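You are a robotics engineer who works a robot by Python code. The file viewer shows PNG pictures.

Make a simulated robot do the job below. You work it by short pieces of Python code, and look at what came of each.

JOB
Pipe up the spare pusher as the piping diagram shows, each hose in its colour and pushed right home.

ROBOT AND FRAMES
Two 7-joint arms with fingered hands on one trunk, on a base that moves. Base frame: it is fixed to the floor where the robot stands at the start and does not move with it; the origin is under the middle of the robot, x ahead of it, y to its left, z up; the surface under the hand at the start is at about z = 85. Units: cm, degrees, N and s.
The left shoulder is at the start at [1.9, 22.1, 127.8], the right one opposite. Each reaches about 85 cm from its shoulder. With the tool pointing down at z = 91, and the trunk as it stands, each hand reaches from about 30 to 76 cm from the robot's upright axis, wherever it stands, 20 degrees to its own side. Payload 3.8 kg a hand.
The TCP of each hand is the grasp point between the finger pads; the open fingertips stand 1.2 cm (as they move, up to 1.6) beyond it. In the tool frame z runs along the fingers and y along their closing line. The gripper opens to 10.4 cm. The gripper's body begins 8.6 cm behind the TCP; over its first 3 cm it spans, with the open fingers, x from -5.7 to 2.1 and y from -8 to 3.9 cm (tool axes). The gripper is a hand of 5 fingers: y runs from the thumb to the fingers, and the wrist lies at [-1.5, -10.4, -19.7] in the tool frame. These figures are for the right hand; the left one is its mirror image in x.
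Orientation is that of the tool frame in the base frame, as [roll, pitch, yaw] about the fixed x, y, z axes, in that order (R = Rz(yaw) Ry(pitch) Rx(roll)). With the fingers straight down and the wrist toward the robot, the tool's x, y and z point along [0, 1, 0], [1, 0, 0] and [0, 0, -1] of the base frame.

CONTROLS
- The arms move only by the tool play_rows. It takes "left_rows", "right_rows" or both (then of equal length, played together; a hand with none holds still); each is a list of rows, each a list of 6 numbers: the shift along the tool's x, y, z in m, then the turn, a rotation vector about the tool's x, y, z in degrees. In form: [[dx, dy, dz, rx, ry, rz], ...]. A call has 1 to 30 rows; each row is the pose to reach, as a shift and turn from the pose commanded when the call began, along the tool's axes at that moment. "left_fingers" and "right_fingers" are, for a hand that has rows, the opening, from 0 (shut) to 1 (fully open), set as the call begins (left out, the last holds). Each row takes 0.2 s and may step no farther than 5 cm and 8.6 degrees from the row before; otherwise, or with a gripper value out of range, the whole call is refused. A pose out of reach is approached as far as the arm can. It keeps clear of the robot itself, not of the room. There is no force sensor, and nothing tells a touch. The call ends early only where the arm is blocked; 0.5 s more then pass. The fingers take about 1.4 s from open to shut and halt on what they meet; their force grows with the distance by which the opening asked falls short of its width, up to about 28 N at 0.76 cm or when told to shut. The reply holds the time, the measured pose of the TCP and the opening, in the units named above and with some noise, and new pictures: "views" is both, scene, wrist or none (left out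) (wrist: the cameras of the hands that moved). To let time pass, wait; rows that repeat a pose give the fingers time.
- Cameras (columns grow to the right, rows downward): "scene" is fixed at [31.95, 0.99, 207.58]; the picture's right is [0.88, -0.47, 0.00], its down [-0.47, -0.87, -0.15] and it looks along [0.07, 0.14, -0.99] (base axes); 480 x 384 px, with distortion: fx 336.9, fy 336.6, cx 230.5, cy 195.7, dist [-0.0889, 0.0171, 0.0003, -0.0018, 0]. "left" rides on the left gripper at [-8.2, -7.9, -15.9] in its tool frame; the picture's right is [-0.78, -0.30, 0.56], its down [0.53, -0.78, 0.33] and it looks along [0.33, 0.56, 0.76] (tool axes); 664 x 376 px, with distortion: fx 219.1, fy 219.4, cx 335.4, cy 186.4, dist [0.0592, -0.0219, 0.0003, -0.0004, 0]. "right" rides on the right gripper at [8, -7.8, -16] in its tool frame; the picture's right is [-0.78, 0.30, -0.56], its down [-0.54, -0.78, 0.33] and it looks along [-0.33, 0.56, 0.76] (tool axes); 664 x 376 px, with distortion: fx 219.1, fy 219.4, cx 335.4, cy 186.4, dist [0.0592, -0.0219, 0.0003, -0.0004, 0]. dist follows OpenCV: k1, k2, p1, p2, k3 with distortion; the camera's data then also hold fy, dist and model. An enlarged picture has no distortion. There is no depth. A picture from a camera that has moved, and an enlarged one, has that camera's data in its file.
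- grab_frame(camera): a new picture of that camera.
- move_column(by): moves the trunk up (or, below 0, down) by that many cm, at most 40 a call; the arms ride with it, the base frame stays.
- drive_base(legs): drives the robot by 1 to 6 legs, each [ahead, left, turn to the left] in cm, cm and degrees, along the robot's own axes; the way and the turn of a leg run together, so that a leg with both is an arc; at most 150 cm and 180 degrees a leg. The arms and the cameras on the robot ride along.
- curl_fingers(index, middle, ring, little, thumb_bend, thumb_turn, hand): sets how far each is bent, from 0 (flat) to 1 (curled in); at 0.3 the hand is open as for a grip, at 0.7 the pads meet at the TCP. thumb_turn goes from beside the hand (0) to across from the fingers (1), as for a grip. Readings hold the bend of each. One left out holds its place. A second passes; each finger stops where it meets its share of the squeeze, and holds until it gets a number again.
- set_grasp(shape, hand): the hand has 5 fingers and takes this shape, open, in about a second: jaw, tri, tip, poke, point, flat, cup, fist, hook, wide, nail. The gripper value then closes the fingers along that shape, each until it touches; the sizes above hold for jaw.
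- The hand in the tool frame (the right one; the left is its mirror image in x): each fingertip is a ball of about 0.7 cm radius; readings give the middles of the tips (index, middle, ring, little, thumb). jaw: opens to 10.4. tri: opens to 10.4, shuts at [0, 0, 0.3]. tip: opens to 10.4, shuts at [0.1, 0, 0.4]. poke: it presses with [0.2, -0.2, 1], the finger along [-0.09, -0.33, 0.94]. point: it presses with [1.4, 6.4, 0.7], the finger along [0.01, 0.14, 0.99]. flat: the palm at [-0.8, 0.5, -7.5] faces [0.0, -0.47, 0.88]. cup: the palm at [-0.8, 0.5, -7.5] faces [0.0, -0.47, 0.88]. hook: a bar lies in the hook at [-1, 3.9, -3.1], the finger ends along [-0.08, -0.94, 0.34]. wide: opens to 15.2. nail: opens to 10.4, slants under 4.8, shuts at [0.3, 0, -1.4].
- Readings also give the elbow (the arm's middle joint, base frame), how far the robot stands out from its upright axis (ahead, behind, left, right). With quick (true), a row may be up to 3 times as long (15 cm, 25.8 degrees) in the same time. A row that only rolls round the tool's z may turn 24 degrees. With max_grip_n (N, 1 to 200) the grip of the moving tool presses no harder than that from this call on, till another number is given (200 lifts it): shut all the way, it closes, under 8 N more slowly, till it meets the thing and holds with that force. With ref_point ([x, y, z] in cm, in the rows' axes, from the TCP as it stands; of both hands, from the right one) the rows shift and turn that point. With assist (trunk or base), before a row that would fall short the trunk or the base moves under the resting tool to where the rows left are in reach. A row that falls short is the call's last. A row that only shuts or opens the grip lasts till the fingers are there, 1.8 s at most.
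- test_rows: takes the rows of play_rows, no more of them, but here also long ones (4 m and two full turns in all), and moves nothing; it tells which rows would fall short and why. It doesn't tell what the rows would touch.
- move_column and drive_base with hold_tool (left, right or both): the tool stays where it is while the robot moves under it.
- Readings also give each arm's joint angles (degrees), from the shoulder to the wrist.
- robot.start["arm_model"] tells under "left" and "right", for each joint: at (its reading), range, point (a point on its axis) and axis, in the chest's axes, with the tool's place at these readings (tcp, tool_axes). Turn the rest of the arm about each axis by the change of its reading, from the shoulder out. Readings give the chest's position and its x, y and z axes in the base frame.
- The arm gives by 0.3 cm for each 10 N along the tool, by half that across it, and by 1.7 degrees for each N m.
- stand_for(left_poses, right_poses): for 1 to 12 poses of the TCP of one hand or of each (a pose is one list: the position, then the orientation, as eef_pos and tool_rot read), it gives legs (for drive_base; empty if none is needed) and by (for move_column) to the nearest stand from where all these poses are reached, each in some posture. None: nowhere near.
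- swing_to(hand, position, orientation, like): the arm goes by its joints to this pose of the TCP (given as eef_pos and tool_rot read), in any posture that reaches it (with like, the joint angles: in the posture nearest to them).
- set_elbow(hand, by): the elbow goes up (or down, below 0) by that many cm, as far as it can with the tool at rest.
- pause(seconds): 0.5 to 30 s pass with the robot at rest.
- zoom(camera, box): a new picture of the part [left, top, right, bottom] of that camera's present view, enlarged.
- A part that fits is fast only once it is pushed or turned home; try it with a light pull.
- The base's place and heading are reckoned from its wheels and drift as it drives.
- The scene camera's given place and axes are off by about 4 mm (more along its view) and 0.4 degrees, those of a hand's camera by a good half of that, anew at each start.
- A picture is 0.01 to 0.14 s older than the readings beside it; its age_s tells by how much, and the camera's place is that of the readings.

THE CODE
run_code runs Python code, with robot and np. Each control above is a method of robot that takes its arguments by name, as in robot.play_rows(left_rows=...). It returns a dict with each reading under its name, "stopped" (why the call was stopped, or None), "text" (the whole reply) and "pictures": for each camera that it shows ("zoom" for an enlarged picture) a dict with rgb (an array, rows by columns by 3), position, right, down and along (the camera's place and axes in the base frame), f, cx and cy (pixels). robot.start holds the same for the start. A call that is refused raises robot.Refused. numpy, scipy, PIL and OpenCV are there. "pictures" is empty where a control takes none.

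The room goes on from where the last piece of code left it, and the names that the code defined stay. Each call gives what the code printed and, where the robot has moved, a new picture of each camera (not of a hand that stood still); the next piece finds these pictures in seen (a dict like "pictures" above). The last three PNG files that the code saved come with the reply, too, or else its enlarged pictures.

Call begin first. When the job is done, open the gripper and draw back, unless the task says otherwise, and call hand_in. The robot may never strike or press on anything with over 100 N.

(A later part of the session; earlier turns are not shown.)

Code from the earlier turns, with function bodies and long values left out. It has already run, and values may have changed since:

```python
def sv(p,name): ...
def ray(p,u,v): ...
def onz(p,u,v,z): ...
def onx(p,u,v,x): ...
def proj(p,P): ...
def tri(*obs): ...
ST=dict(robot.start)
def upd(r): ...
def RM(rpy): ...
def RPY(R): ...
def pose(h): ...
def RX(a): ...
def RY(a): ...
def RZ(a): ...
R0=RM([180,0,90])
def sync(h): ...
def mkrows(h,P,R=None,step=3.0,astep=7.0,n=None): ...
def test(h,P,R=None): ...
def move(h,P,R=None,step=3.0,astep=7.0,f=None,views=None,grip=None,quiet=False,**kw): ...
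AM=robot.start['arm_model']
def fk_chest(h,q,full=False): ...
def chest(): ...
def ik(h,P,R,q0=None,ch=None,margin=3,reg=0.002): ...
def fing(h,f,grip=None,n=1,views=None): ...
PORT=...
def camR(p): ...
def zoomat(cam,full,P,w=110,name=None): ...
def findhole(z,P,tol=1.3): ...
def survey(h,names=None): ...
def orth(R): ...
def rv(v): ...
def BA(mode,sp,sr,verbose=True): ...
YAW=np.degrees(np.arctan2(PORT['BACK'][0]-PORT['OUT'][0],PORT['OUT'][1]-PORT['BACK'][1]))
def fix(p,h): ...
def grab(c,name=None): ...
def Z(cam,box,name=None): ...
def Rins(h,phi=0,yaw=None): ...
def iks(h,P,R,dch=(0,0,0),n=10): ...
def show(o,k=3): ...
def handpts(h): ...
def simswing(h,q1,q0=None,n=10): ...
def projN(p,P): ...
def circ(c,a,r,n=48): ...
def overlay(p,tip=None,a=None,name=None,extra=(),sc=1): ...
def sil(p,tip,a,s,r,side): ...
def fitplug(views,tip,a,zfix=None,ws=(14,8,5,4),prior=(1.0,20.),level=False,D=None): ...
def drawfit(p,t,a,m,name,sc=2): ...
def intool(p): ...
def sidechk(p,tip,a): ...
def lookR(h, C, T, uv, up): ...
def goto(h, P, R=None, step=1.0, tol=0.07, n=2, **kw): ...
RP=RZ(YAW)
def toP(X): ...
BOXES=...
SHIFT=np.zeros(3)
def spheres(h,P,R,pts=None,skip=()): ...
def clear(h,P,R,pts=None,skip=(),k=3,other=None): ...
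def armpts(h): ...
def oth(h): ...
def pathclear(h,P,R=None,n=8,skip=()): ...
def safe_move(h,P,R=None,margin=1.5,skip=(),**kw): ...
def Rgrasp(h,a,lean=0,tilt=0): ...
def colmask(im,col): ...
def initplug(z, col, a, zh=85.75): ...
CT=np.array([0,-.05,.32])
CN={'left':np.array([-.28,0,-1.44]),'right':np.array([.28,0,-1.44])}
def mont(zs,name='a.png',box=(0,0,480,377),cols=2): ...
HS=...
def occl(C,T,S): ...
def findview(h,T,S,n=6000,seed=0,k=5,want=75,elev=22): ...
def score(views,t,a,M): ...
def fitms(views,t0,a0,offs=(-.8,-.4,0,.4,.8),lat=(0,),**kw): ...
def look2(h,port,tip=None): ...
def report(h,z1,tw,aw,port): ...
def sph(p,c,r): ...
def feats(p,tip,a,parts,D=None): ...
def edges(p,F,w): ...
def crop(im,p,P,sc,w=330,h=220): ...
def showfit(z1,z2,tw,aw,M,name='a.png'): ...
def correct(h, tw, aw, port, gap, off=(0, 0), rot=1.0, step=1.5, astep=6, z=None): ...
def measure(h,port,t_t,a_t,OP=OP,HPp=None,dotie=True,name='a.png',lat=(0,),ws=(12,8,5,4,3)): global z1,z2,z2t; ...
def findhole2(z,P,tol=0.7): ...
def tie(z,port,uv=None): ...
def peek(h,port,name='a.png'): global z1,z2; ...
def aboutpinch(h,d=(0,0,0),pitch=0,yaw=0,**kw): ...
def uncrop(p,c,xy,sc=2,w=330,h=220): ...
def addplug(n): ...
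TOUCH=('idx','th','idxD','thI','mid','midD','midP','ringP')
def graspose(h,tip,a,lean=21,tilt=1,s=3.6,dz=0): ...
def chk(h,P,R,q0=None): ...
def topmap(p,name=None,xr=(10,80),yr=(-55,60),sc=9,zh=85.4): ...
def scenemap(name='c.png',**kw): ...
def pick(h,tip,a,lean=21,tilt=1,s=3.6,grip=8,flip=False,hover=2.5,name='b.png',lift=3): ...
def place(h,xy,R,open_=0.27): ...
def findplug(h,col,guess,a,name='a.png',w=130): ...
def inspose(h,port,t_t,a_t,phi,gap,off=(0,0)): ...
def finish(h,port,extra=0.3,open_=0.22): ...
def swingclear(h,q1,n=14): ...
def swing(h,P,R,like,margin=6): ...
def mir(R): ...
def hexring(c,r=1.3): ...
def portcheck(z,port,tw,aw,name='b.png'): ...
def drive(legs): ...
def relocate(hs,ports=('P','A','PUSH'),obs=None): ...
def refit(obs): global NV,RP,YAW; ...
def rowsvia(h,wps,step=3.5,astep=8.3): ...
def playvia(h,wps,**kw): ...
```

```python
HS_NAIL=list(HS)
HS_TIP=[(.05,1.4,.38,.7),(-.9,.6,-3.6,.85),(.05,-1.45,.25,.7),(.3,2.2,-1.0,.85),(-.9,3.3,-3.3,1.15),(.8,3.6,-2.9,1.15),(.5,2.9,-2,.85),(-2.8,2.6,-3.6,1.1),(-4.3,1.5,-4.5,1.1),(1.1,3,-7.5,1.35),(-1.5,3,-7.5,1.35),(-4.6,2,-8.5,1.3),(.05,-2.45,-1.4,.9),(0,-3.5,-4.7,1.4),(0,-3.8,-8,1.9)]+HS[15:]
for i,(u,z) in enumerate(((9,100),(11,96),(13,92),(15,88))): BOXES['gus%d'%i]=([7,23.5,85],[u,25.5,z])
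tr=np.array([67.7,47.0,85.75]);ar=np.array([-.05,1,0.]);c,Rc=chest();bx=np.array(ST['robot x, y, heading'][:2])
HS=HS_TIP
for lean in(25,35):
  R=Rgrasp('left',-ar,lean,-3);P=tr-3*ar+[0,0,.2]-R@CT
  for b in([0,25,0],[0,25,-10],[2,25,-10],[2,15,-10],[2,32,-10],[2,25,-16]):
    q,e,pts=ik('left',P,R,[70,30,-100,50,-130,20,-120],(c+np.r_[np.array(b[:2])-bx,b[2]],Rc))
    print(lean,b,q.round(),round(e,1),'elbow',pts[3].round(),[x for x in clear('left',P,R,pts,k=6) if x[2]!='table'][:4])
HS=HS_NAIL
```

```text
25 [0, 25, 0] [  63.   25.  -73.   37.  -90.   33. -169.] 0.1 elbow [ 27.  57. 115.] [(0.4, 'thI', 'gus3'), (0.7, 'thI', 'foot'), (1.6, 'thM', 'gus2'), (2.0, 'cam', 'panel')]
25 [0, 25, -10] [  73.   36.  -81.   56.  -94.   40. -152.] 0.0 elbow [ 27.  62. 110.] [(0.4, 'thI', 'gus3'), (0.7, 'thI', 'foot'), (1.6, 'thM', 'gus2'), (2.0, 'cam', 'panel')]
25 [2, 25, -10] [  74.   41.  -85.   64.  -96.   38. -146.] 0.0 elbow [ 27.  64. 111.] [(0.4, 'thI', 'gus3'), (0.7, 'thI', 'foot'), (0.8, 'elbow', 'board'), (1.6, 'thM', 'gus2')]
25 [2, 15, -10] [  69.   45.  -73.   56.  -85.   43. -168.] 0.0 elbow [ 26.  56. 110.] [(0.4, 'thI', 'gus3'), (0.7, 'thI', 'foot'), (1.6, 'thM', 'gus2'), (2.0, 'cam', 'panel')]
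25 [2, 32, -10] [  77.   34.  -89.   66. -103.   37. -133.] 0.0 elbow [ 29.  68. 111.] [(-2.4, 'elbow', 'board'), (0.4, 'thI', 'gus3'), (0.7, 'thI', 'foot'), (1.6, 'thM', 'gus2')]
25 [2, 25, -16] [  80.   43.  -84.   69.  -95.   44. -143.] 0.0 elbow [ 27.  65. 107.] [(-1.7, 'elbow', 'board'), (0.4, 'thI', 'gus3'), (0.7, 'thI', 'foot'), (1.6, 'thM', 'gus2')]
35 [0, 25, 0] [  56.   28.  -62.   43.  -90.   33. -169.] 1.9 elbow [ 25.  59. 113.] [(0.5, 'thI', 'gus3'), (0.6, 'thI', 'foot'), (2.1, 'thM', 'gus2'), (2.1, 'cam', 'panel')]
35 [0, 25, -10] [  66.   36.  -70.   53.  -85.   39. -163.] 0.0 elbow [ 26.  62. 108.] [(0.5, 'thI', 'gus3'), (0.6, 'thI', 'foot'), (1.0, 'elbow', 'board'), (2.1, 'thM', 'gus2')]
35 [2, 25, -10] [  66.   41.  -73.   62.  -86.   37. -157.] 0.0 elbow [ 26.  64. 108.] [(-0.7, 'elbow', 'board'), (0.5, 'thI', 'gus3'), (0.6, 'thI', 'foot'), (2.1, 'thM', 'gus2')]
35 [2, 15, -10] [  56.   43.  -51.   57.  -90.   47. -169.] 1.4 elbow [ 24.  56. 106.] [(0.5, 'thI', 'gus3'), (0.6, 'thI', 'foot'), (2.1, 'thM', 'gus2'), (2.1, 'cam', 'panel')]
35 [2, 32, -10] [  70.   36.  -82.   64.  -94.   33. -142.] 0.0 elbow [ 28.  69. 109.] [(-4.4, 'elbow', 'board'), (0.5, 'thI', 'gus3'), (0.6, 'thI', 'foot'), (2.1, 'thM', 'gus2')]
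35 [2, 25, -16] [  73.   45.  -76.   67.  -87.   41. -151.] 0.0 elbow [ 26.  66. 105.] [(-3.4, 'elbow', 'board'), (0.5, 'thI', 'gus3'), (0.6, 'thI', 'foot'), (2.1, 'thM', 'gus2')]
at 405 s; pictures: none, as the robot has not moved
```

```python
def Rh(hd,lam): return Rgrasp('left',RZ(hd)@[1,0,0],-lam,0)   # index (hose) side toward heading hd, tipped down by lam
print(Rh(-90,60)@[-1,0,0])
c0=np.array([-2.1,0,127.6]);Rc0=np.array(robot.start['chest axes']).T
plan=[((68,44,86),-90,-28,(0,22,-3)),((69,56,86),-90,-20,(0,22,-3)),((69,56,86),-90,0,(0,22,-3)),((68,55,100),-90,10,(0,22,-3)),((67,55,112),-95,45,(0,22,-3)),((67,55,123),-110,65,(0,22,8)),((67,55,135),-130,75,(0,22,8)),((66,55,147),-150,80,(0,22,8)),((55,53,149),-180,80,(0,22,8)),((42,50,149),-200,80,(0,22,8)),((32,23,149),-200,80,(-10,-5,8)),((24,33,148),-240,80,(-10,-5,8)),((22,36,143),-265,78,(-10,-5,8)),((22,28,133),-270,72,(-10,-5,8)),((22,14,120),-270,60,(-10,-5,8)),((22,0,105),-270,40,(-10,-5,0)),((22,-12,93),-270,15,(-10,-5,0)),((22,-18,86),-270,0,(-10,-5,0))]
for q in([70,30,-85,50,-95,35,-155],[70,30,-85,50,85,-35,25]):
    print('family',q);prev=plan[0]
    for w in plan:
        for t in(.25,.5,.75,1):
            G_,hd,lam,b=[np.array(x)+(np.array(y)-np.array(x))*t for x,y in zip(prev,w)]
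            R=Rh(hd,lam);P=G_-R@CN['left'];q,e,pts=ik('left',P,R,q,(c0+b,Rc0),reg=.01)
        prev=w;print(w[0],q.round(),round(e,1),'elb',pts[3].round(),'wr',pts[5].round(),[x for x in clear('left',P,R,pts,k=4) if x[2]!='table'][:1])
```

```text
[ 0.    -0.5   -0.866]
family [70, 30, -85, 50, -95, 35, -155]
(68, 44, 86) [  61.   32.  -71.   46.  -90.   32. -169.] 1.9 elb [ 25.  57. 112.] wr [ 56.  53. 102.] [(-0.9, 'thI', 'foot')]
(69, 56, 86) [  66.   40.  -80.   47.  -90.   31. -169.] 4.7 elb [ 24.  61. 114.] wr [ 55.  60. 104.] [(2.7, 'wrist', 'board')]
(69, 56, 86) [  76.   31. -101.   36.  -91.   30. -169.] 0.9 elb [ 27.  57. 117.] wr [ 58.  57. 104.] [(2.8, 'cam', 'panel')]
(68, 55, 100) [  95.   40. -107.   59. -106.   47. -153.] 0.0 elb [ 26.  61. 125.] wr [ 58.  54. 118.] [(3.7, 'cam', 'panel')]
(67, 55, 112) [ 110.   35. -117.   72. -127.   67. -152.] 0.0 elb [ 26.  59. 131.] wr [ 56.  44. 126.] [(6.2, 'cam', 'panel')]
(67, 55, 123) [ 112.   39. -126.   84. -148.   63. -152.] 0.0 elb [ 25.  60. 142.] wr [ 52.  44. 132.] [(11.4, 'cam', 'panel')]
(67, 55, 135) [ 127.   50. -127.   94. -151.   46. -169.] 0.0 elb [ 20.  65. 146.] wr [ 48.  49. 141.] [(20.9, 'cam', 'panel')]
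(66, 55, 147) [ 149.   51. -144.   93. -151.   17. -169.] 2.5 elb [ 15.  66. 151.] wr [ 46.  54. 150.] [(32.7, 'cam', 'panel')]
(55, 53, 149) [ 154.   66. -144.   95. -161.  -20. -169.] 7.8 elb [ 10.  70. 146.] wr [ 42.  62. 149.] [(29.2, 'elbow', 'board')]
(42, 50, 149) [ 156.   71. -144.   93. -161.  -53. -167.] 13.0 elb [  9.  71. 144.] wr [ 41.  66. 150.] [(27.8, 'elbow', 'board')]
(32, 23, 149) [ 156.   71. -144.   93. -161.  -53. -167.] 13.0 elb [ -1.  44. 144.] wr [ 31.  39. 150.] [(39.3, 'elbow', 'board')]
(24, 33, 148) [ 155.   71. -144.   67. -161. -112. -158.] 6.9 elb [ -1.  44. 144.] wr [ 30.  53. 153.] [(34.7, 'cam', 'board')]
(22, 36, 143) [ 156.   79. -144.   84. -161. -112. -158.] 12.9 elb [ -3.  45. 141.] wr [ 29.  48. 147.] [(30.5, 'cam', 'board')]
(22, 28, 133) [ 141.   66. -144.   86. -161. -112. -169.] 14.7 elb [  2.  43. 144.] wr [ 35.  40. 141.] [(30.6, 'cam', 'panel')]
(22, 14, 120) [ 126.   39. -144.   84. -161. -102. -169.] 18.6 elb [ 13.  34. 147.] wr [ 42.  23. 135.] [(24.7, 'cam', 'knob')]
(22, 0, 105) [ 136.   11. -144.  108. -161.  -59. -169.] 11.9 elb [ 14.  21. 146.] wr [ 30.   1. 125.] [(22.1, 'cam', 'plugB')]
(22, -12, 93) [ 128.  -17. -144.   99. -161.  -45. -160.] 8.6 elb [ 15.   7. 142.] wr [ 25. -11. 116.] [(20.9, 'wrist', 'plugBACK')]
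(22, -18, 86) [ 122.  -20. -144.   96. -161.  -40. -153.] 14.3 elb [ 16.   5. 139.] wr [ 23. -12. 112.] [(14.0, 'wrist', 'plugBACK')]
family [70, 30, -85, 50, 85, -35, 25]
(68, 44, 86) [ 63.  26. -68.  33. 102. -35.  -6.] 0.0 elb [ 26.  54. 112.] wr [ 58.  54. 101.] [(-0.9, 'thI', 'foot')]
(69, 56, 86) [ 68.  23. -64.  11. 106. -42. -28.] 1.4 elb [ 28.  53. 114.] wr [ 57.  63. 103.] [(2.7, 'wrist', 'board')]
(69, 56, 86) [ 72.  15. -77.   5.  92. -36. -18.] 0.4 elb [ 29.  49. 115.] wr [ 59.  58. 104.] [(2.8, 'cam', 'panel')]
(68, 55, 100) [ 86.  12. -86.   5.  83. -52.  -9.] 4.6 elb [ 31.  47. 122.] wr [ 63.  54. 119.] [(3.7, 'cam', 'panel')]
(67, 55, 112) [  95.    2. -105.    5.   63.  -61.   -5.] 7.0 elb [ 31.  42. 126.] wr [ 64.  43. 128.] [(6.2, 'cam', 'panel')]
(67, 55, 123) [  91.   -0. -114.    5.   54.  -49.   -7.] 10.6 elb [ 31.  41. 134.] wr [ 64.  41. 133.] [(11.4, 'cam', 'panel')]
(67, 55, 135) [104.   6. -98.   5.  70. -38. -52.] 14.2 elb [ 31.  44. 141.] wr [ 63.  47. 148.] [(20.9, 'cam', 'panel')]
(66, 55, 147) [ 116.   17.  -70.    5.   97.  -51. -112.] 12.8 elb [ 28.  50. 148.] wr [ 57.  60. 161.] [(32.7, 'cam', 'panel')]
(55, 53, 149) [ 119.   29.  -54.    5.  113.  -89. -140.] 14.5 elb [ 25.  56. 149.] wr [ 50.  73. 162.] [(32.4, 'cam', 'board')]
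(42, 50, 149) [ 125.   34.  -94.    5.  161. -112. -143.] 18.6 elb [ 24.  58. 149.] wr [ 47.  76. 164.] [(31.3, 'cam', 'board')]
(32, 23, 149) [ 125.   34.  -94.    5.  161. -112. -143.] 18.6 elb [ 14.  31. 149.] wr [ 37.  49. 164.] [(44.5, 'cam', 'board')]
(24, 33, 148) [ 167.  101. -127.   94.  161. -101. -140.] 7.0 elb [ -7.  46. 132.] wr [ 18.  52. 152.] [(33.1, 'elbow', 'board')]
(22, 36, 143) [ 167.  101. -139.   95.  161. -112. -156.] 13.0 elb [ -7.  46. 132.] wr [ 22.  50. 146.] [(30.5, 'cam', 'board')]
(22, 28, 133) [ 155.   92. -144.  101.  161. -112. -169.] 6.6 elb [ -6.  46. 135.] wr [ 27.  44. 140.] [(30.6, 'cam', 'panel')]
(22, 14, 120) [  74.   72.  -77.  105.  150.  -97. -167.] 0.0 elb [  3.  44. 133.] wr [ 32.  29. 131.] [(24.7, 'cam', 'knob')]
(22, 0, 105) [  78.   48.  -85.  107.  131.  -81. -141.] 0.0 elb [ 13.  37. 122.] wr [ 32.  10. 120.] [(22.1, 'cam', 'plugB')]
(22, -12, 93) [  77.   12.  -99.   81.  118.  -79. -122.] 0.0 elb [ 20.  20. 120.] wr [ 32.  -9. 111.] [(20.9, 'wrist', 'plugBACK')]
(22, -18, 86) [  70.  -15. -106.   45.  115.  -87. -122.] 0.0 elb [ 17.   7. 117.] wr [ 32. -20. 104.] [(14.0, 'wrist', 'plugBACK')]
at 405 s; pictures: none, as the robot has not moved
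```

```python
def Rk(yaw,pitch,lean=0): return RZ(yaw)@RY(-pitch)@Rgrasp('left',[0,-1,0],lean,0)
def ik2(h,P,R,q,ch):
    best=None
    for dq in(0,25):
        q0=np.array(q,float);q0[3]=max(q0[3],45)+dq;r=ik(h,P,R,q0,ch,reg=.004)
        if best is None or r[1]<best[1]-.2: best=r
    return best
B1=(1,21,-3);B2=(-20,-16,-3)
plan=[((68,44,87.5),0,-3,27,B1),((69,53,87.5),0,-3,15,B1),((69,53,86),0,0,0,B1),((69,54,100),0,15,0,B1),((68,55,115),0,45,0,B1),((68,55,130),0,70,0,B1),((67,55,146),0,80,0,B1),((58,54,152),0,80,0,B1),((48,46,155),-10,80,0,B1),((27,9,155),-10,80,0,B2),((23,-28,150),-25,80,0,B2),((22,-28,142),-25,80,0,B2),((22,-18,130),-15,70,0,B2),((22,-3,113),-5,50,0,B2),((22,12,98),0,25,0,B2),((22,23,89),0,5,0,B2),((22,25,86),0,0,0,B2)]
q=[70,35,-80,50,90,-35,10];prev=plan[0]
for w in plan:
    for t in(.33,.66,1):
        G_,yw,pt,ln,b=[np.array(x)+(np.array(y)-np.array(x))*t for x,y in zip(prev,w)]
        R=Rk(yw,pt,ln);P=G_-R@CN['left'];q,e,pts=ik2('left',P,R,q,(c0+b,Rc0))
    prev=w;print(w[0],q.round(),round(e,1),'elb',pts[3].round(),'wr',pts[5].round(),[x for x in clear('left',P,R,pts,k=4) if x[2]!='table'][:2])
```

```text
(68, 44, 87.5) [ 65.  31. -73.  40. 100. -38.   2.] 0.0 elb [ 27.  56. 113.] wr [ 58.  54. 104.] [(-0.6, 'thI', 'gus3'), (0.8, 'thI', 'foot')]
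(69, 53, 87.5) [ 70.  27. -73.  23.  99. -42. -12.] 0.0 elb [ 28.  54. 115.] wr [ 59.  59. 105.] [(4.2, 'cam', 'panel'), (6.0, 'cam', 'gus0')]
(69, 53, 86) [ 71.  32. -87.  39.  77. -34.  13.] 0.0 elb [ 28.  56. 115.] wr [ 59.  55. 104.] [(1.0, 'cam', 'gus0'), (2.1, 'cam', 'panel')]
(69, 54, 100) [ 78.  52. -85.  72.  55. -35.  37.] 0.0 elb [ 23.  64. 120.] wr [ 54.  56. 115.] [(1.9, 'cam', 'panel'), (4.8, 'elbow', 'board')]
(68, 55, 115) [ 68.  65. -66.  93.  13. -28.  69.] 0.0 elb [ 17.  68. 120.] wr [ 48.  57. 121.] [(2.3, 'elbow', 'board'), (9.9, 'cam', 'panel')]
(68, 55, 130) [ 60.  62. -46.  95. -19. -24.  88.] 0.0 elb [ 17.  68. 118.] wr [ 47.  57. 126.] [(0.9, 'elbow', 'board'), (17.1, 'cam', 'panel')]
(67, 55, 146) [ 80.  58. -50.  89.  -7. -23.  77.] 0.0 elb [ 20.  67. 123.] wr [ 47.  57. 139.] [(6.1, 'elbow', 'board'), (28.2, 'wrist', 'panel')]
(58, 54, 152) [ 90.  70. -52. 105.  12. -33.  67.] 0.0 elb [ 15.  70. 126.] wr [ 38.  56. 145.] [(8.4, 'elbow', 'board'), (36.3, 'wrist', 'panel')]
(48, 46, 155) [ 97.  75. -50. 121.  29. -40.  64.] 0.0 elb [ 12.  71. 127.] wr [ 29.  51. 148.] [(10.2, 'elbow', 'board'), (42.4, 'thI', 'panel')]
(27, 9, 155) [ 97.  75. -50. 121.  29. -40.  64.] 0.0 elb [ -9.  34. 127.] wr [  8.  14. 148.] [(40.7, 'elbow', 'board'), (52.1, 'thI', 'panel')]
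(23, -28, 150) [103.  18. -67. 115.  -1. -71.  78.] 0.0 elb [ 10.  12. 131.] wr [  6. -18. 143.] [(46.1, 'elbow', 'plugB'), (46.4, 'elbow', 'panel')]
(22, -28, 142) [ 95.  20. -74. 123. -13. -75.  83.] 0.0 elb [ 10.  14. 127.] wr [  5. -18. 135.] [(42.9, 'elbow', 'plugB'), (43.2, 'elbow', 'plugP')]
(22, -18, 130) [ 85.  37. -81. 140. -16. -86.  83.] 0.0 elb [  7.  21. 122.] wr [  2. -11. 126.] [(41.8, 'thI', 'panel'), (41.9, 'elbow', 'plugP')]
(22, -3, 113) [ 43.  60. -65. 141. -25. -71.  83.] 4.6 elb [ -6.  30. 112.] wr [  5.  -1. 115.] [(33.5, 'idx', 'plugB'), (34.2, 'idxD', 'panel')]
(22, 12, 98) [ 17.  92. -48. 138.  -6. -46.  96.] 0.0 elb [-16.  35. 124.] wr [  5.  14. 110.] [(20.1, 'idxP', 'plugB'), (22.1, 'idxP', 'plugP')]
(22, 23, 89) [ 14.  92. -45. 115.  33. -27.  62.] 0.0 elb [-16.  35. 124.] wr [ 10.  25. 106.] [(16.8, 'idxP', 'plugP'), (19.4, 'idxP', 'plugB')]
(22, 25, 86) [ 14.  87. -46. 108.  46. -28.  46.] 0.0 elb [-15.  35. 121.] wr [ 12.  27. 104.] [(17.1, 'idxP', 'plugP'), (19.3, 'idxP', 'plugOUT')]
at 405 s; pictures: none, as the robot has not moved
```

```python
import inspect
r=robot.grab_frame(camera='scene')
print(r['text'][:2500])
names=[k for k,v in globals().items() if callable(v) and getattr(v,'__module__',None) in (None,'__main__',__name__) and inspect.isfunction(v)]
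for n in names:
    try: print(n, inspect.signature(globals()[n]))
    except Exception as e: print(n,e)
from PIL import Image
Image.fromarray(r['pictures']['scene']['rgb']).resize((1200,960),Image.LANCZOS).save('s.png')
```

```text
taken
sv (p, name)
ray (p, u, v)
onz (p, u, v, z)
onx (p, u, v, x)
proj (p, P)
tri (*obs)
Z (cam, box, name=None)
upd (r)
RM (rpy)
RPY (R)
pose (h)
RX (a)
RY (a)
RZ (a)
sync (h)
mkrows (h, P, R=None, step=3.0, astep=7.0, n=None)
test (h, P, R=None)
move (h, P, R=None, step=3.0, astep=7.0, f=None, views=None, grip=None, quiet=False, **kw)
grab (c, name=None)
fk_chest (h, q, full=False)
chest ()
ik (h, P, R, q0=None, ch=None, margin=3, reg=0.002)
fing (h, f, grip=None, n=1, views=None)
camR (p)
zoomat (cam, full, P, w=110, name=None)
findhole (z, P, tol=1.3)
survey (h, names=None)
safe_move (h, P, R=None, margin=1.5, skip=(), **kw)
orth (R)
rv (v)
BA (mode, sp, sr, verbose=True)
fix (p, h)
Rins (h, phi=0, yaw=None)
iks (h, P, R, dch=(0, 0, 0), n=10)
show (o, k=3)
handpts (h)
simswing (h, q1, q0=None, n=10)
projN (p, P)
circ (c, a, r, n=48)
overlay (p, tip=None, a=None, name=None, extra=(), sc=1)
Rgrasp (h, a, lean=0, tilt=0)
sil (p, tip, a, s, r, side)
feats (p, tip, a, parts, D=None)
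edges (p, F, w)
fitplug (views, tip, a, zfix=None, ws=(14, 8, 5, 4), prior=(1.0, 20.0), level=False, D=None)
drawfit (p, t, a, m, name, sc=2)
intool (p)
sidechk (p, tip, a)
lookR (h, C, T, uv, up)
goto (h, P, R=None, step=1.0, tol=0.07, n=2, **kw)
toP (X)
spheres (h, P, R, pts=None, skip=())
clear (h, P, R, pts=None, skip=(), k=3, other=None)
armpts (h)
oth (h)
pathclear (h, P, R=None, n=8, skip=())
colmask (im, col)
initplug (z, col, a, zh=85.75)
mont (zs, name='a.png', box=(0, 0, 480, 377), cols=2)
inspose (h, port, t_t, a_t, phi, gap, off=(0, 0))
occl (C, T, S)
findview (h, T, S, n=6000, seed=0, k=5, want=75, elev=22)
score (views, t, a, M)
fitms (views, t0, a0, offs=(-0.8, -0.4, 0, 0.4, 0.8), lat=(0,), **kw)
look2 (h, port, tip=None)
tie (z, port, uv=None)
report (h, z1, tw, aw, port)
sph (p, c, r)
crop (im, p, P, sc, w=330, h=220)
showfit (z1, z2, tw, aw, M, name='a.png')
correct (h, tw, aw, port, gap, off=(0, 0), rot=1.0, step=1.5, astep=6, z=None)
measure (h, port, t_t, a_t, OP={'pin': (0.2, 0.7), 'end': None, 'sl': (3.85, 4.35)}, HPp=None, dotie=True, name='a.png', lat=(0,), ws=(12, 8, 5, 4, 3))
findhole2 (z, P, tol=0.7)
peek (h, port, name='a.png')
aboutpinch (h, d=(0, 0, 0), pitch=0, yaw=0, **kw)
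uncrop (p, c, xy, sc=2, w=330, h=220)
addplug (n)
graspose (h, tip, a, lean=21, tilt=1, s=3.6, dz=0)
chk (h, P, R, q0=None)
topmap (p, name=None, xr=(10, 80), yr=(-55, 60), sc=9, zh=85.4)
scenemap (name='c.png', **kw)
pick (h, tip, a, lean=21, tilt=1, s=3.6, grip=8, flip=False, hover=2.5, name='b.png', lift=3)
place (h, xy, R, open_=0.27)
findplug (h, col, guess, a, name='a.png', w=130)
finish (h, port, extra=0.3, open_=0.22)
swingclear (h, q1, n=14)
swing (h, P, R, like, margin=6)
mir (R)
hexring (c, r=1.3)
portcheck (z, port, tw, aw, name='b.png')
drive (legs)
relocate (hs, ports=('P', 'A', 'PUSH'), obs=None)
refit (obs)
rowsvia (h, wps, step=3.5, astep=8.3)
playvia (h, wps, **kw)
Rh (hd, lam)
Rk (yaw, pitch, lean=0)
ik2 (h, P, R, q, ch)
at 405 s; pictures: s.png
```

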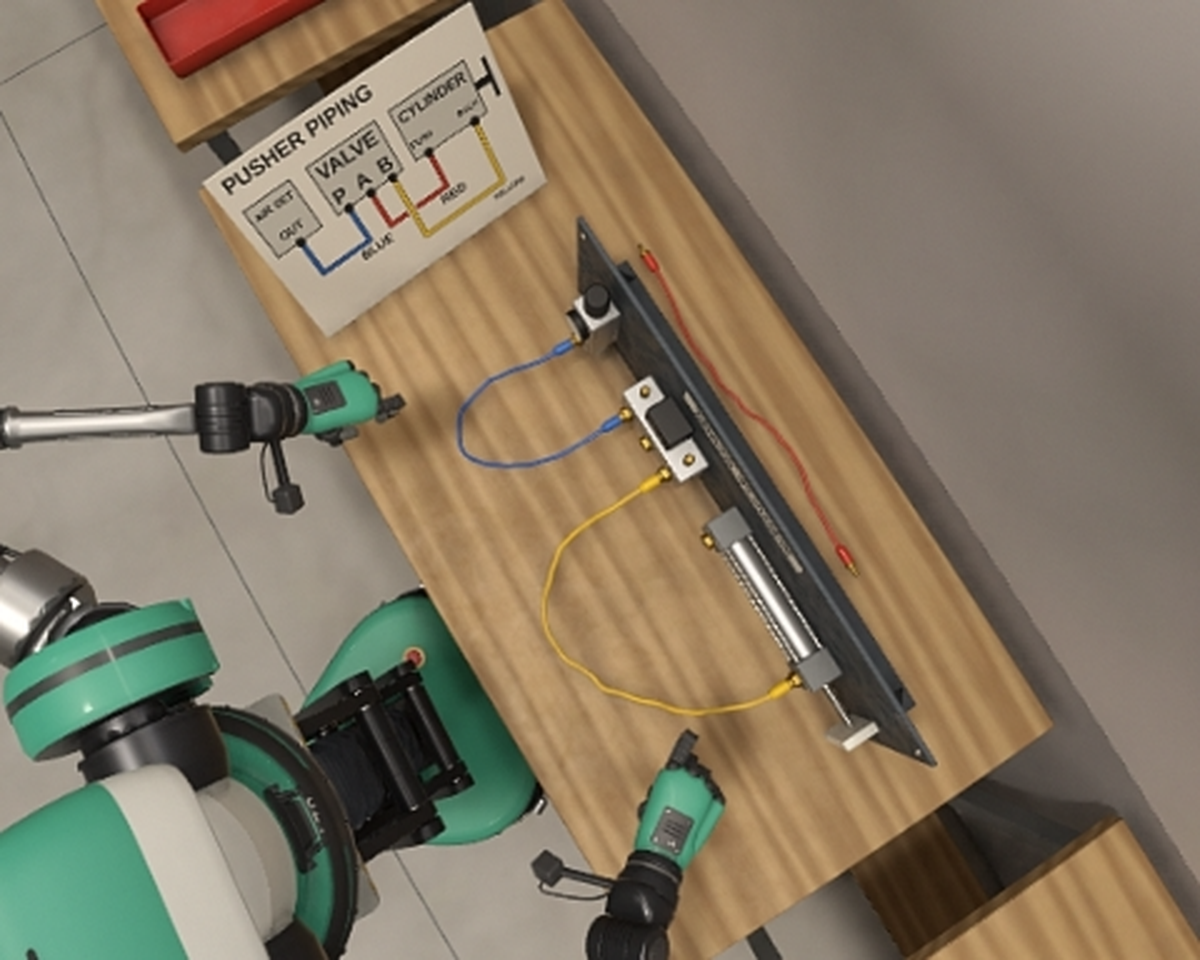

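```python
np.set_printoptions(precision=2,suppress=True)
print(tr,ar,SHIFT, np.array(AM['left']['range']))
c,Rc=chest();print(c,Rc.round(3),ST['robot x, y, heading'],ST['trunk travel left (down, up)'],ST['stands out'])
HS=HS_TIP
Rg=Rgrasp('left',-ar,26,-3);G=tr-3*ar;G[2]=86;Pg=G-Rg@CT
for by in(14,17,21):
  for dz in(-6,-3,0):
    ch=(np.array([-1.1,by,127.6+dz]),np.eye(3))
    for q0 in([60,20,-100,40,90,-35,10],):
        q,e,pts=ik(h='left',P=Pg,R=Rg,q0=q0,ch=ch)
        print(by,dz,q.round(),round(e,2),'elbow',pts[3].round(),clear('left',Pg,Rg,pts,TOUCH))
HS=HS_NAIL
```

```text
[67.7  47.   85.75] [-0.05  1.    0.  ] [0. 0. 0.] [[ -66.  170.]
 [ -23.  147.]
 [-147.  147.]
 [   2.  144.]
 [-164.  164.]
 [-115.  115.]
 [-172.  172.]]
[-13.44  -3.96 128.13] [[ 1.    0.    0.03]
 [-0.    1.    0.  ]
 [-0.03  0.    1.  ]] [-11.87, -4.02, -0.2] [-35.1, 10.5] [49.3, 36.9, 54.8, 56.8]
14 -6 [ 68.  37. -79.  39. 109. -40.  -2.] 0.0 elbow [ 26.  52. 113.] [(1.6, 'thM', 'gus2'), (1.9, 'thM', 'gus3'), (2.0, 'cam', 'panel')]
14 -3 [ 65.  33. -76.  31. 111. -40.  -9.] 0.0 elbow [ 27.  49. 114.] [(1.6, 'thM', 'gus2'), (1.9, 'thM', 'gus3'), (2.0, 'cam', 'panel')]
14 0 [ 65.  22. -71.  11. 116. -42. -24.] 0.12 elbow [ 29.  44. 116.] [(1.6, 'thM', 'gus2'), (1.9, 'thM', 'gus3'), (2.0, 'cam', 'panel')]
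17 -6 [ 69.  38. -82.  45. 106. -38.   5.] 0.0 elbow [ 26.  55. 113.] [(1.6, 'thM', 'gus2'), (1.9, 'thM', 'gus3'), (2.0, 'cam', 'panel')]
17 -3 [ 66.  34. -80.  38. 108. -37.  -1.] 0.0 elbow [ 27.  53. 114.] [(1.6, 'thM', 'gus2'), (1.9, 'thM', 'gus3'), (2.0, 'cam', 'panel')]
17 0 [ 63.  28. -76.  27. 111. -37. -10.] 0.0 elbow [ 27.  50. 116.] [(1.6, 'thM', 'gus2'), (1.9, 'thM', 'gus3'), (2.0, 'cam', 'panel')]
21 -6 [ 70.  37. -86.  50. 101. -35.  15.] 0.0 elbow [ 27.  58. 113.] [(1.6, 'thM', 'gus2'), (1.9, 'thM', 'gus3'), (2.0, 'cam', 'panel')]
21 -3 [ 67.  33. -84.  44. 103. -33.   9.] 0.0 elbow [ 27.  57. 115.] [(1.6, 'thM', 'gus2'), (1.9, 'thM', 'gus3'), (2.0, 'cam', 'panel')]
21 0 [ 64.  29. -81.  36. 106. -33.   1.] 0.0 elbow [ 27.  55. 116.] [(1.6, 'thM', 'gus2'), (1.9, 'thM', 'gus3'), (2.0, 'cam', 'panel')]
at 405 s; pictures: none, as the robot has not moved
```

```python
sync('left');sync('right')
print(safe_move('right',[26,-27,111],None,margin=3))
print(safe_move('left',[20,30,120],None,margin=3))
Rg=Rgrasp('left',-ar,26,-3)
for P in([24,20,122],[28,22,122],[32,24,120]):
  for R_ in(Rg,RY(-25)@Rg):
    q,e,pts=ik('left',P,R_,[60,40,-85,90,100,-35,10]);print(P,q.round(),round(e,2),pts[3].round(),swingclear('left',q))
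```

```text
right at [ 25.89 -27.06 110.78] err [-0.11 -0.06 -0.22] rot err [0. 0. 0.] w 2.27 J [  17.  126.  -32.  143. -111.   -2. -146.]
True
left at [ 19.97  29.97 120.14] err [-0.03 -0.03  0.14] rot err [0.  0.1 0.1] w 2.31 J [  71.  118.  -46.  142.  -83.   65. -148.]
True
[24, 20, 122] [ 84. 100. -58. 137. 101. -64.  52.] 0.0 [-12.  47. 130.] (30.0, 'idxP', 'panel', np.float64(0.93))
[24, 20, 122] [ 63. 119. -50. 141. 106. -26.  33.] 4.25 [-19.  45. 136.] (30.9, 'idxP', 'panel', np.float64(1.0))
[28, 22, 122] [ 83.  95. -60. 128.  99. -65.  48.] 0.0 [ -9.  47. 130.] (27.0, 'idxP', 'panel', np.float64(0.93))
[28, 22, 122] [ 79. 112. -66. 141.  87. -31.  46.] 0.78 [-17.  46. 131.] (29.2, 'idxP', 'panel', np.float64(1.0))
[32, 24, 120] [ 82.  90. -63. 120.  97. -63.  43.] 0.0 [ -7.  47. 129.] (22.6, 'idxP', 'panel', np.float64(1.0))
[32, 24, 120] [ 80. 106. -72. 135.  81. -29.  46.] 0.0 [-15.  47. 130.] (25.1, 'idxP', 'panel', np.float64(1.0))
at 410 s; pictures: scene, right, left
```

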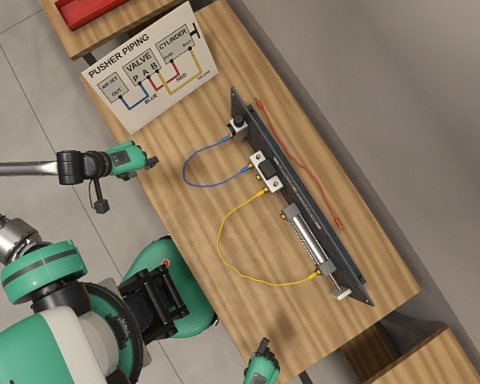

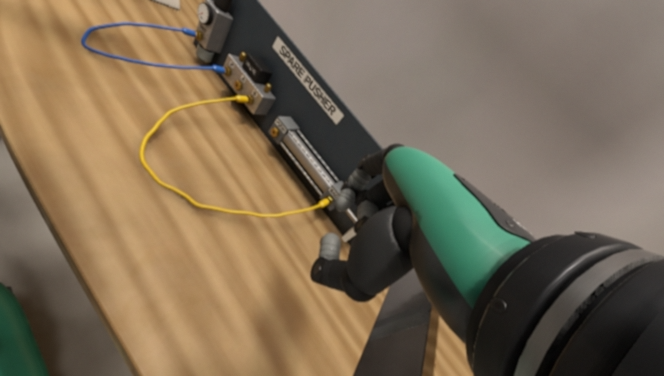

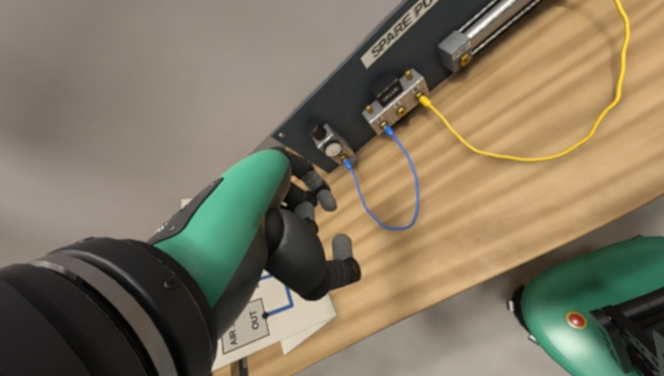

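```python
ok=swing('left',[30,22,122],Rg,[83,92,-61,124,98,-64,46])
print(ok,ST['left_elbow'],ST['right_elbow'],ST['stands out'])
```

```text
swing [ 83.  90. -61. 124.  97. -66.  48.] 0.0 (25.5, 'idxP', 'panel', np.float64(1.0))
left [ 30.04  21.91 122.02] [71.9, 90.5, -48.7, 124.3, 97.5, -66.3, 48.6]
True [-6.98, 47.14, 129.33] [-11.56, -50.85, 143.4] [47.6, 36.9, 57.9, 54.8]
at 415 s; pictures: scene, left
```

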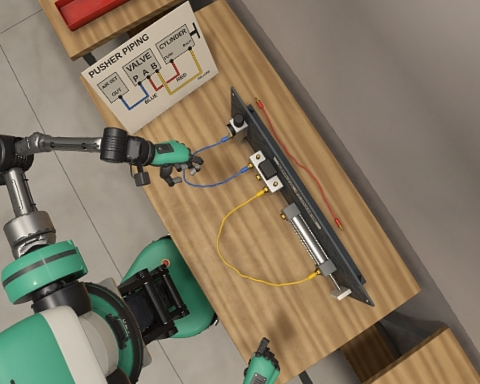

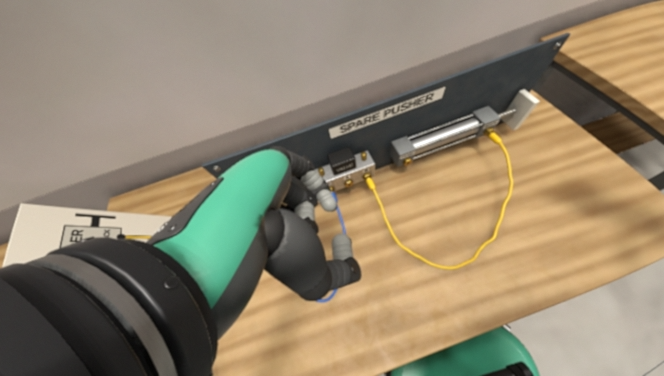

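```python
r=drive([[0,22,0],[12,0,0]]);print(r.get('stopped'));print(pose('left')[0],pose('right')[0],ST['left_elbow'])
```

```text
STOPPED: stopped in leg 2: the robot was blocked (the scanner: something stands in the base's way); the commanded pose is now the measured one
[-0.93, 17.26, -0.1] [-2.81, 17.27, 128.15] [47.6, 35.2, 57.9, 54.8]
stopped in leg 2: the robot was blocked (the scanner: something stands in the base's way); the commanded pose is now the measured one
[ 40.55  43.19 122.  ] [ 36.3   -5.71 110.87] [3.72, 68.56, 129.17]
at 422 s; pictures: scene, right, left
```

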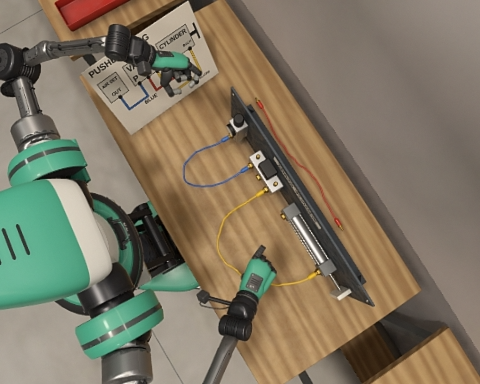

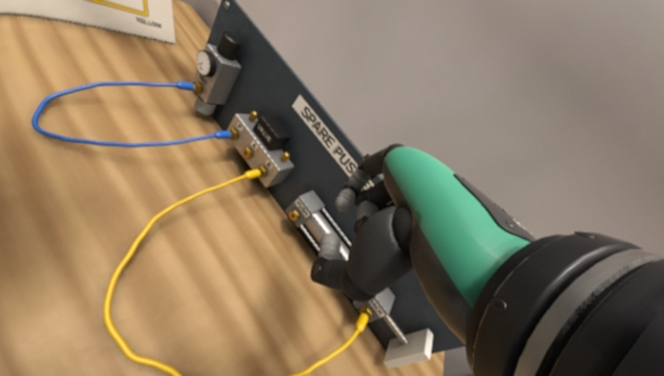

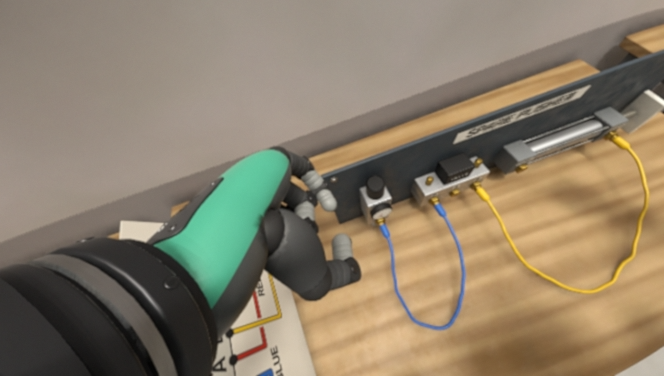

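```python
A_old=PORT['A'].copy()
RO=relocate(['left','right'],ports=('A','PUSH'))
refit(RO);print(PORT['A']-A_old,YAW)
c,Rc=chest()
HS=HS_TIP
for dz in(-10,-8,-6,-3):
    ch=(c+[0,0,dz],Rc)
    q,e,pts=ik('left',Pg,Rg,[60,40,-80,40,100,-35,10],ch)
    print(dz,q.round(),round(e,2),'elbow',pts[3].round(),clear('left',Pg,Rg,pts,TOUCH))
HS=HS_NAIL
```

```text
right A [ 8.  15.5]
right PUSH [ 8.4 19.6]
shift [-0.12 -0.69 -0.   -0.08] res 0.6
[-0.12 -0.69 -0.  ] 3.5273160518867184
-10 [ 73.  35. -77.  41. 101. -43.   6.] 0.0 elbow [ 26.  54. 110.] [(2.1, 'cam', 'panel'), (2.2, 'thM', 'gus2'), (2.3, 'litP', 'table')]
-8 [ 71.  33. -76.  38. 102. -42.   3.] 0.0 elbow [ 26.  53. 111.] [(2.1, 'cam', 'panel'), (2.2, 'thM', 'gus2'), (2.3, 'litP', 'table')]
-6 [ 69.  30. -74.  33. 104. -41.  -2.] 0.0 elbow [ 26.  52. 113.] [(2.1, 'cam', 'panel'), (2.2, 'thM', 'gus2'), (2.3, 'litP', 'table')]
-3 [ 68.  23. -71.  19. 108. -41. -12.] 0.01 elbow [ 27.  48. 115.] [(2.1, 'cam', 'panel'), (2.2, 'thM', 'gus2'), (2.3, 'litP', 'table')]
at 422 s; pictures: 933_zoom.png, 935_zoom.png, 936_zoom.png
```

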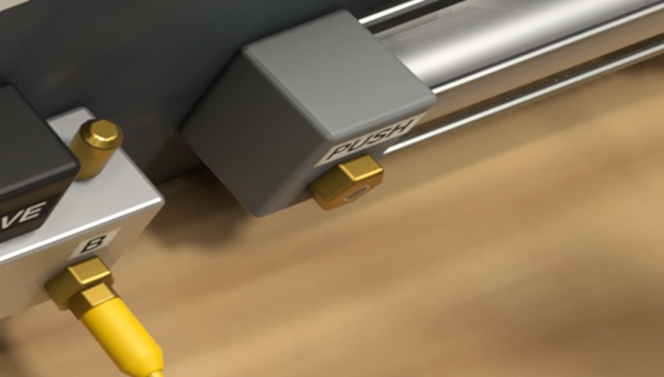

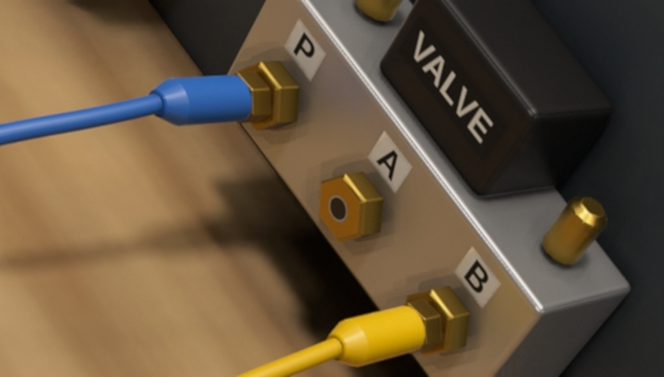

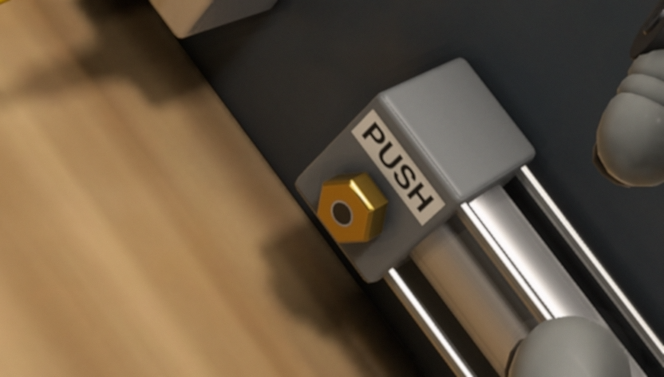

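```python
SHIFT=np.array([-.1,-.7,0]);tr=tr+SHIFT
safe_move('right',[32,-12,116],None,margin=3)
safe_move('left',[48,46,126],Rg,margin=3)
upd(robot.move_column(by=-8));sync('left');sync('right');print(ST['chest position'],ST['trunk travel left (down, up)'],pose('left')[0],pose('right')[0],ST['stopped'])
upd(robot.set_grasp(shape='tip',hand='left'));HS=HS_TIP
fing('left',0.25,grip=200)
upd(robot.curl_fingers(hand='left',middle=1.0,ring=1.0,little=1.0))
print(safe_move('left',[66,50,112],Rg,margin=3),ST['left_elbow'],ST['left_fingertips'])
```

```text
right at [ 32.1 -11.9 115.8] err [ 0.1  0.1 -0.2] rot err [-0.06  0.08  0.  ] w 2.27 J [  28.  147.  -46.  142. -144.  -25. -111.]
left at [ 48.15  46.04 126.09] err [0.15 0.04 0.09] rot err [ 0.04  0.24 -0.24] w 2.31 J [ 77.  73. -46. 103.  93. -78.  41.]
[-1.22, 17.42, 120.21] [-27.2, 18.5] [ 48.13  46.02 118.17] [ 32.25 -12.12 107.67] None
left w 2.22 bend [0.6, 0.93, 0.95, 0.96, 0.61, 1.0] tips [[-0.02, 1.86, 0.46], [0.94, -0.42, -4.72], [2.53, -0.66, -5.55], [3.62, -0.88, -6.2], [0.0, -1.93, 0.23]]
SKIP clearance [66, 50, 112] (-0.6, 'elbow', 'board', np.float64(0.12))
False [14.33, 65.84, 115.39] [[-0.05, 1.99, 0.48], [0.91, -0.68, -5.67], [2.44, -0.89, -6.24], [3.61, -0.86, -6.7], [0.1, -2.12, 0.27]]
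at 430 s; pictures: scene, right, left
```

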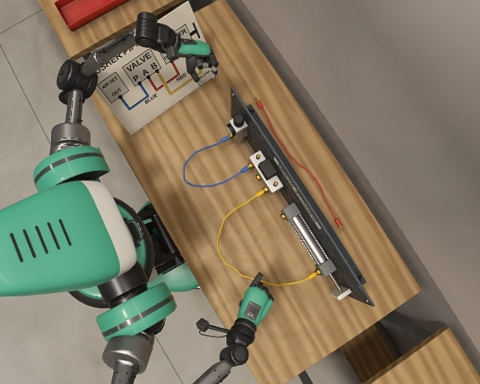

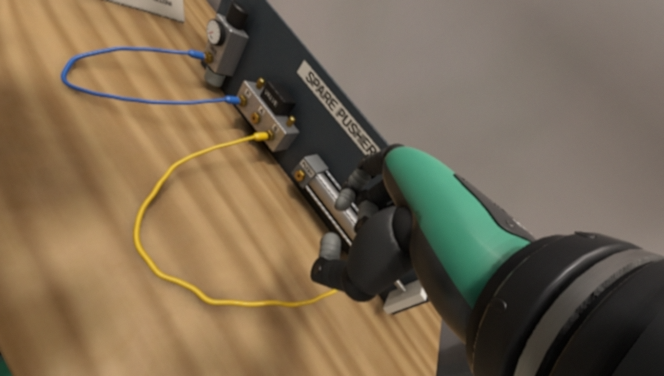

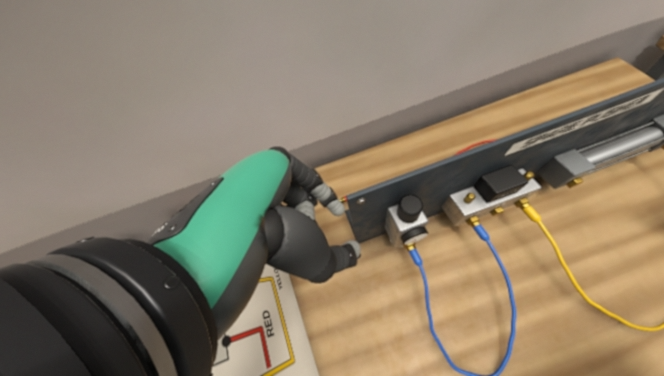

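```python
before=np.array(Image.open('s.png').resize((480,384),Image.LANCZOS))
now0=seen['scene']['rgb'].copy()
upd(robot.set_elbow(hand='left',by=15));print(ST['left_elbow'],ST['left_joint angles'],ST['stopped'])
now=grab('scene')['rgb']
def cr(a): return np.array(Image.fromarray(a[0:150,60:240]).resize((540,450),Image.LANCZOS))
Image.fromarray(np.hstack([cr(before),cr(now0),cr(now)])).save('a.png')
```

```text
[7.97, 66.88, 127.96] [168.1, 74.3, -144.7, 106.7, 112.0, -60.2, 37.9] None
at 433 s; pictures: scene, a.png
```

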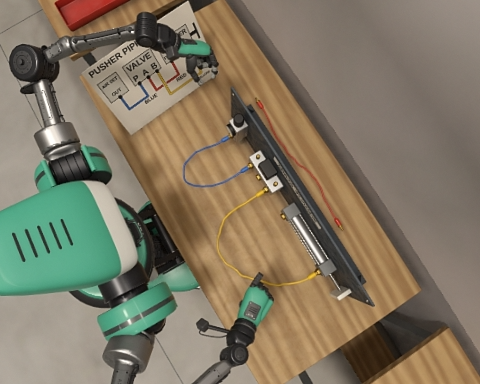

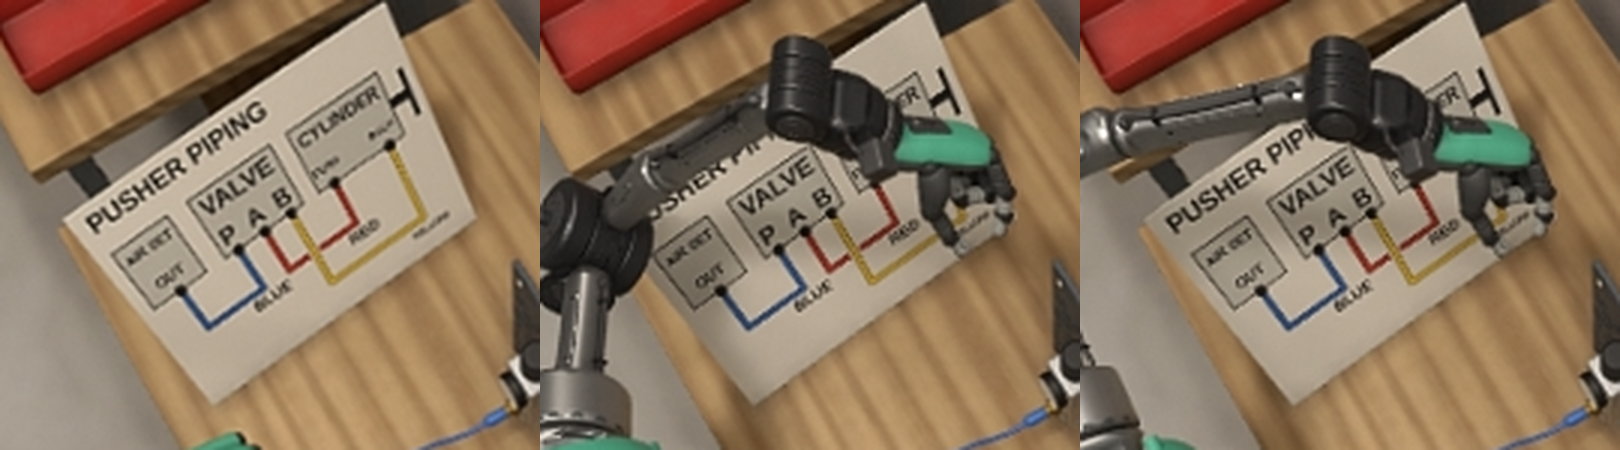

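```python
def stat(h='left'):
    p,R=pose(h);print(h,'elbow',ST[h+'_elbow'],'J',np.round(ST[h+'_joint angles']),'chest',ST['chest position'],clear(h,p,R,armpts(h),k=3))
sync('left')
for P in([56,47,118],[64,49,115]):
    ok=safe_move('left',P,Rg,margin=3);stat()
    if not ok:break
```

```text
left at [ 55.84  46.99 117.93] err [-0.16 -0.01 -0.07] rot err [-0.05  0.14 -0.2 ] w 2.6 J [ 142.   64. -124.   88.  116.  -58.   30.]
left elbow [14.62, 64.51, 129.39] J [ 142.   64. -124.   88.  116.  -58.   30.] chest [-1.21, 17.26, 119.92] [(8.0, 'idx', 'panel'), (12.5, 'elbow', 'board'), (15.1, 'idx', 'knob')]
left at [ 64.01  48.95 114.84] err [ 0.01 -0.05 -0.16] rot err [ 0.06  0.06 -0.15] w 2.6 J [ 125.   51. -119.   63.  125.  -56.   16.]
left elbow [21.21, 60.4, 129.01] J [ 125.   51. -119.   63.  125.  -56.   16.] chest [-1.2, 17.46, 120.33] [(8.5, 'th', 'panel'), (14.1, 'elbow', 'board'), (15.7, 'th', 'gus0')]
at 436 s; pictures: scene, left
```

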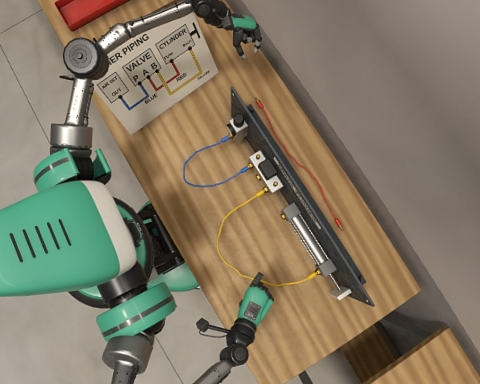

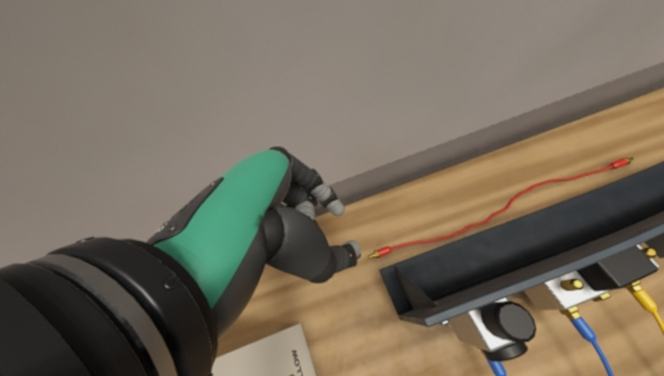

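```python
f1=grab('left');z1_=Z('left',[330,200,490,340])
ok=safe_move('left',[68,48,101],Rg,margin=3);stat()
f2=grab('left')
tr,ar=findplug('left','red',tr-2*ar,ar,name='b.png')
def boxlines(b):
    lo,hi=BOXES[b];L=[]
    cs=[np.array([x,y,z]) for x in(lo[0],hi[0]) for y in(lo[1],hi[1]) for z in(lo[2],hi[2])]
    for i in range(8):
        for j in range(i):
            if (np.abs(cs[i]-cs[j])>1e-6).sum()==1:
                L.append((cs[i]+(cs[j]-cs[i])*np.linspace(0,1,30)[:,None])@RP.T+PORT['A']*[1,1,0])
    return L
overlay(f2,extra=boxlines('foot')+boxlines('panel'),name='a.png',sc=2)
sv(z1_,'c.png')
```

```text
left at [ 68.21  47.97 101.03] err [ 0.21 -0.03  0.03] rot err [ 0.06  0.06 -0.15] w 2.6 J [ 108.   44. -119.   53.  132.  -44.    6.]
left elbow [25.4, 57.91, 123.21] J [ 108.   44. -119.   53.  132.  -44.    6.] chest [-1.12, 17.28, 119.79] [(8.5, 'thM', 'panel'), (8.7, 'th', 'gus1'), (8.7, 'thI', 'gus0')]
plug tip [66.72 46.09 85.75] a [-0.06  1.    0.  ] heading 93 score 37
at 437 s; pictures: scene, left, b.png, a.png, c.png
```

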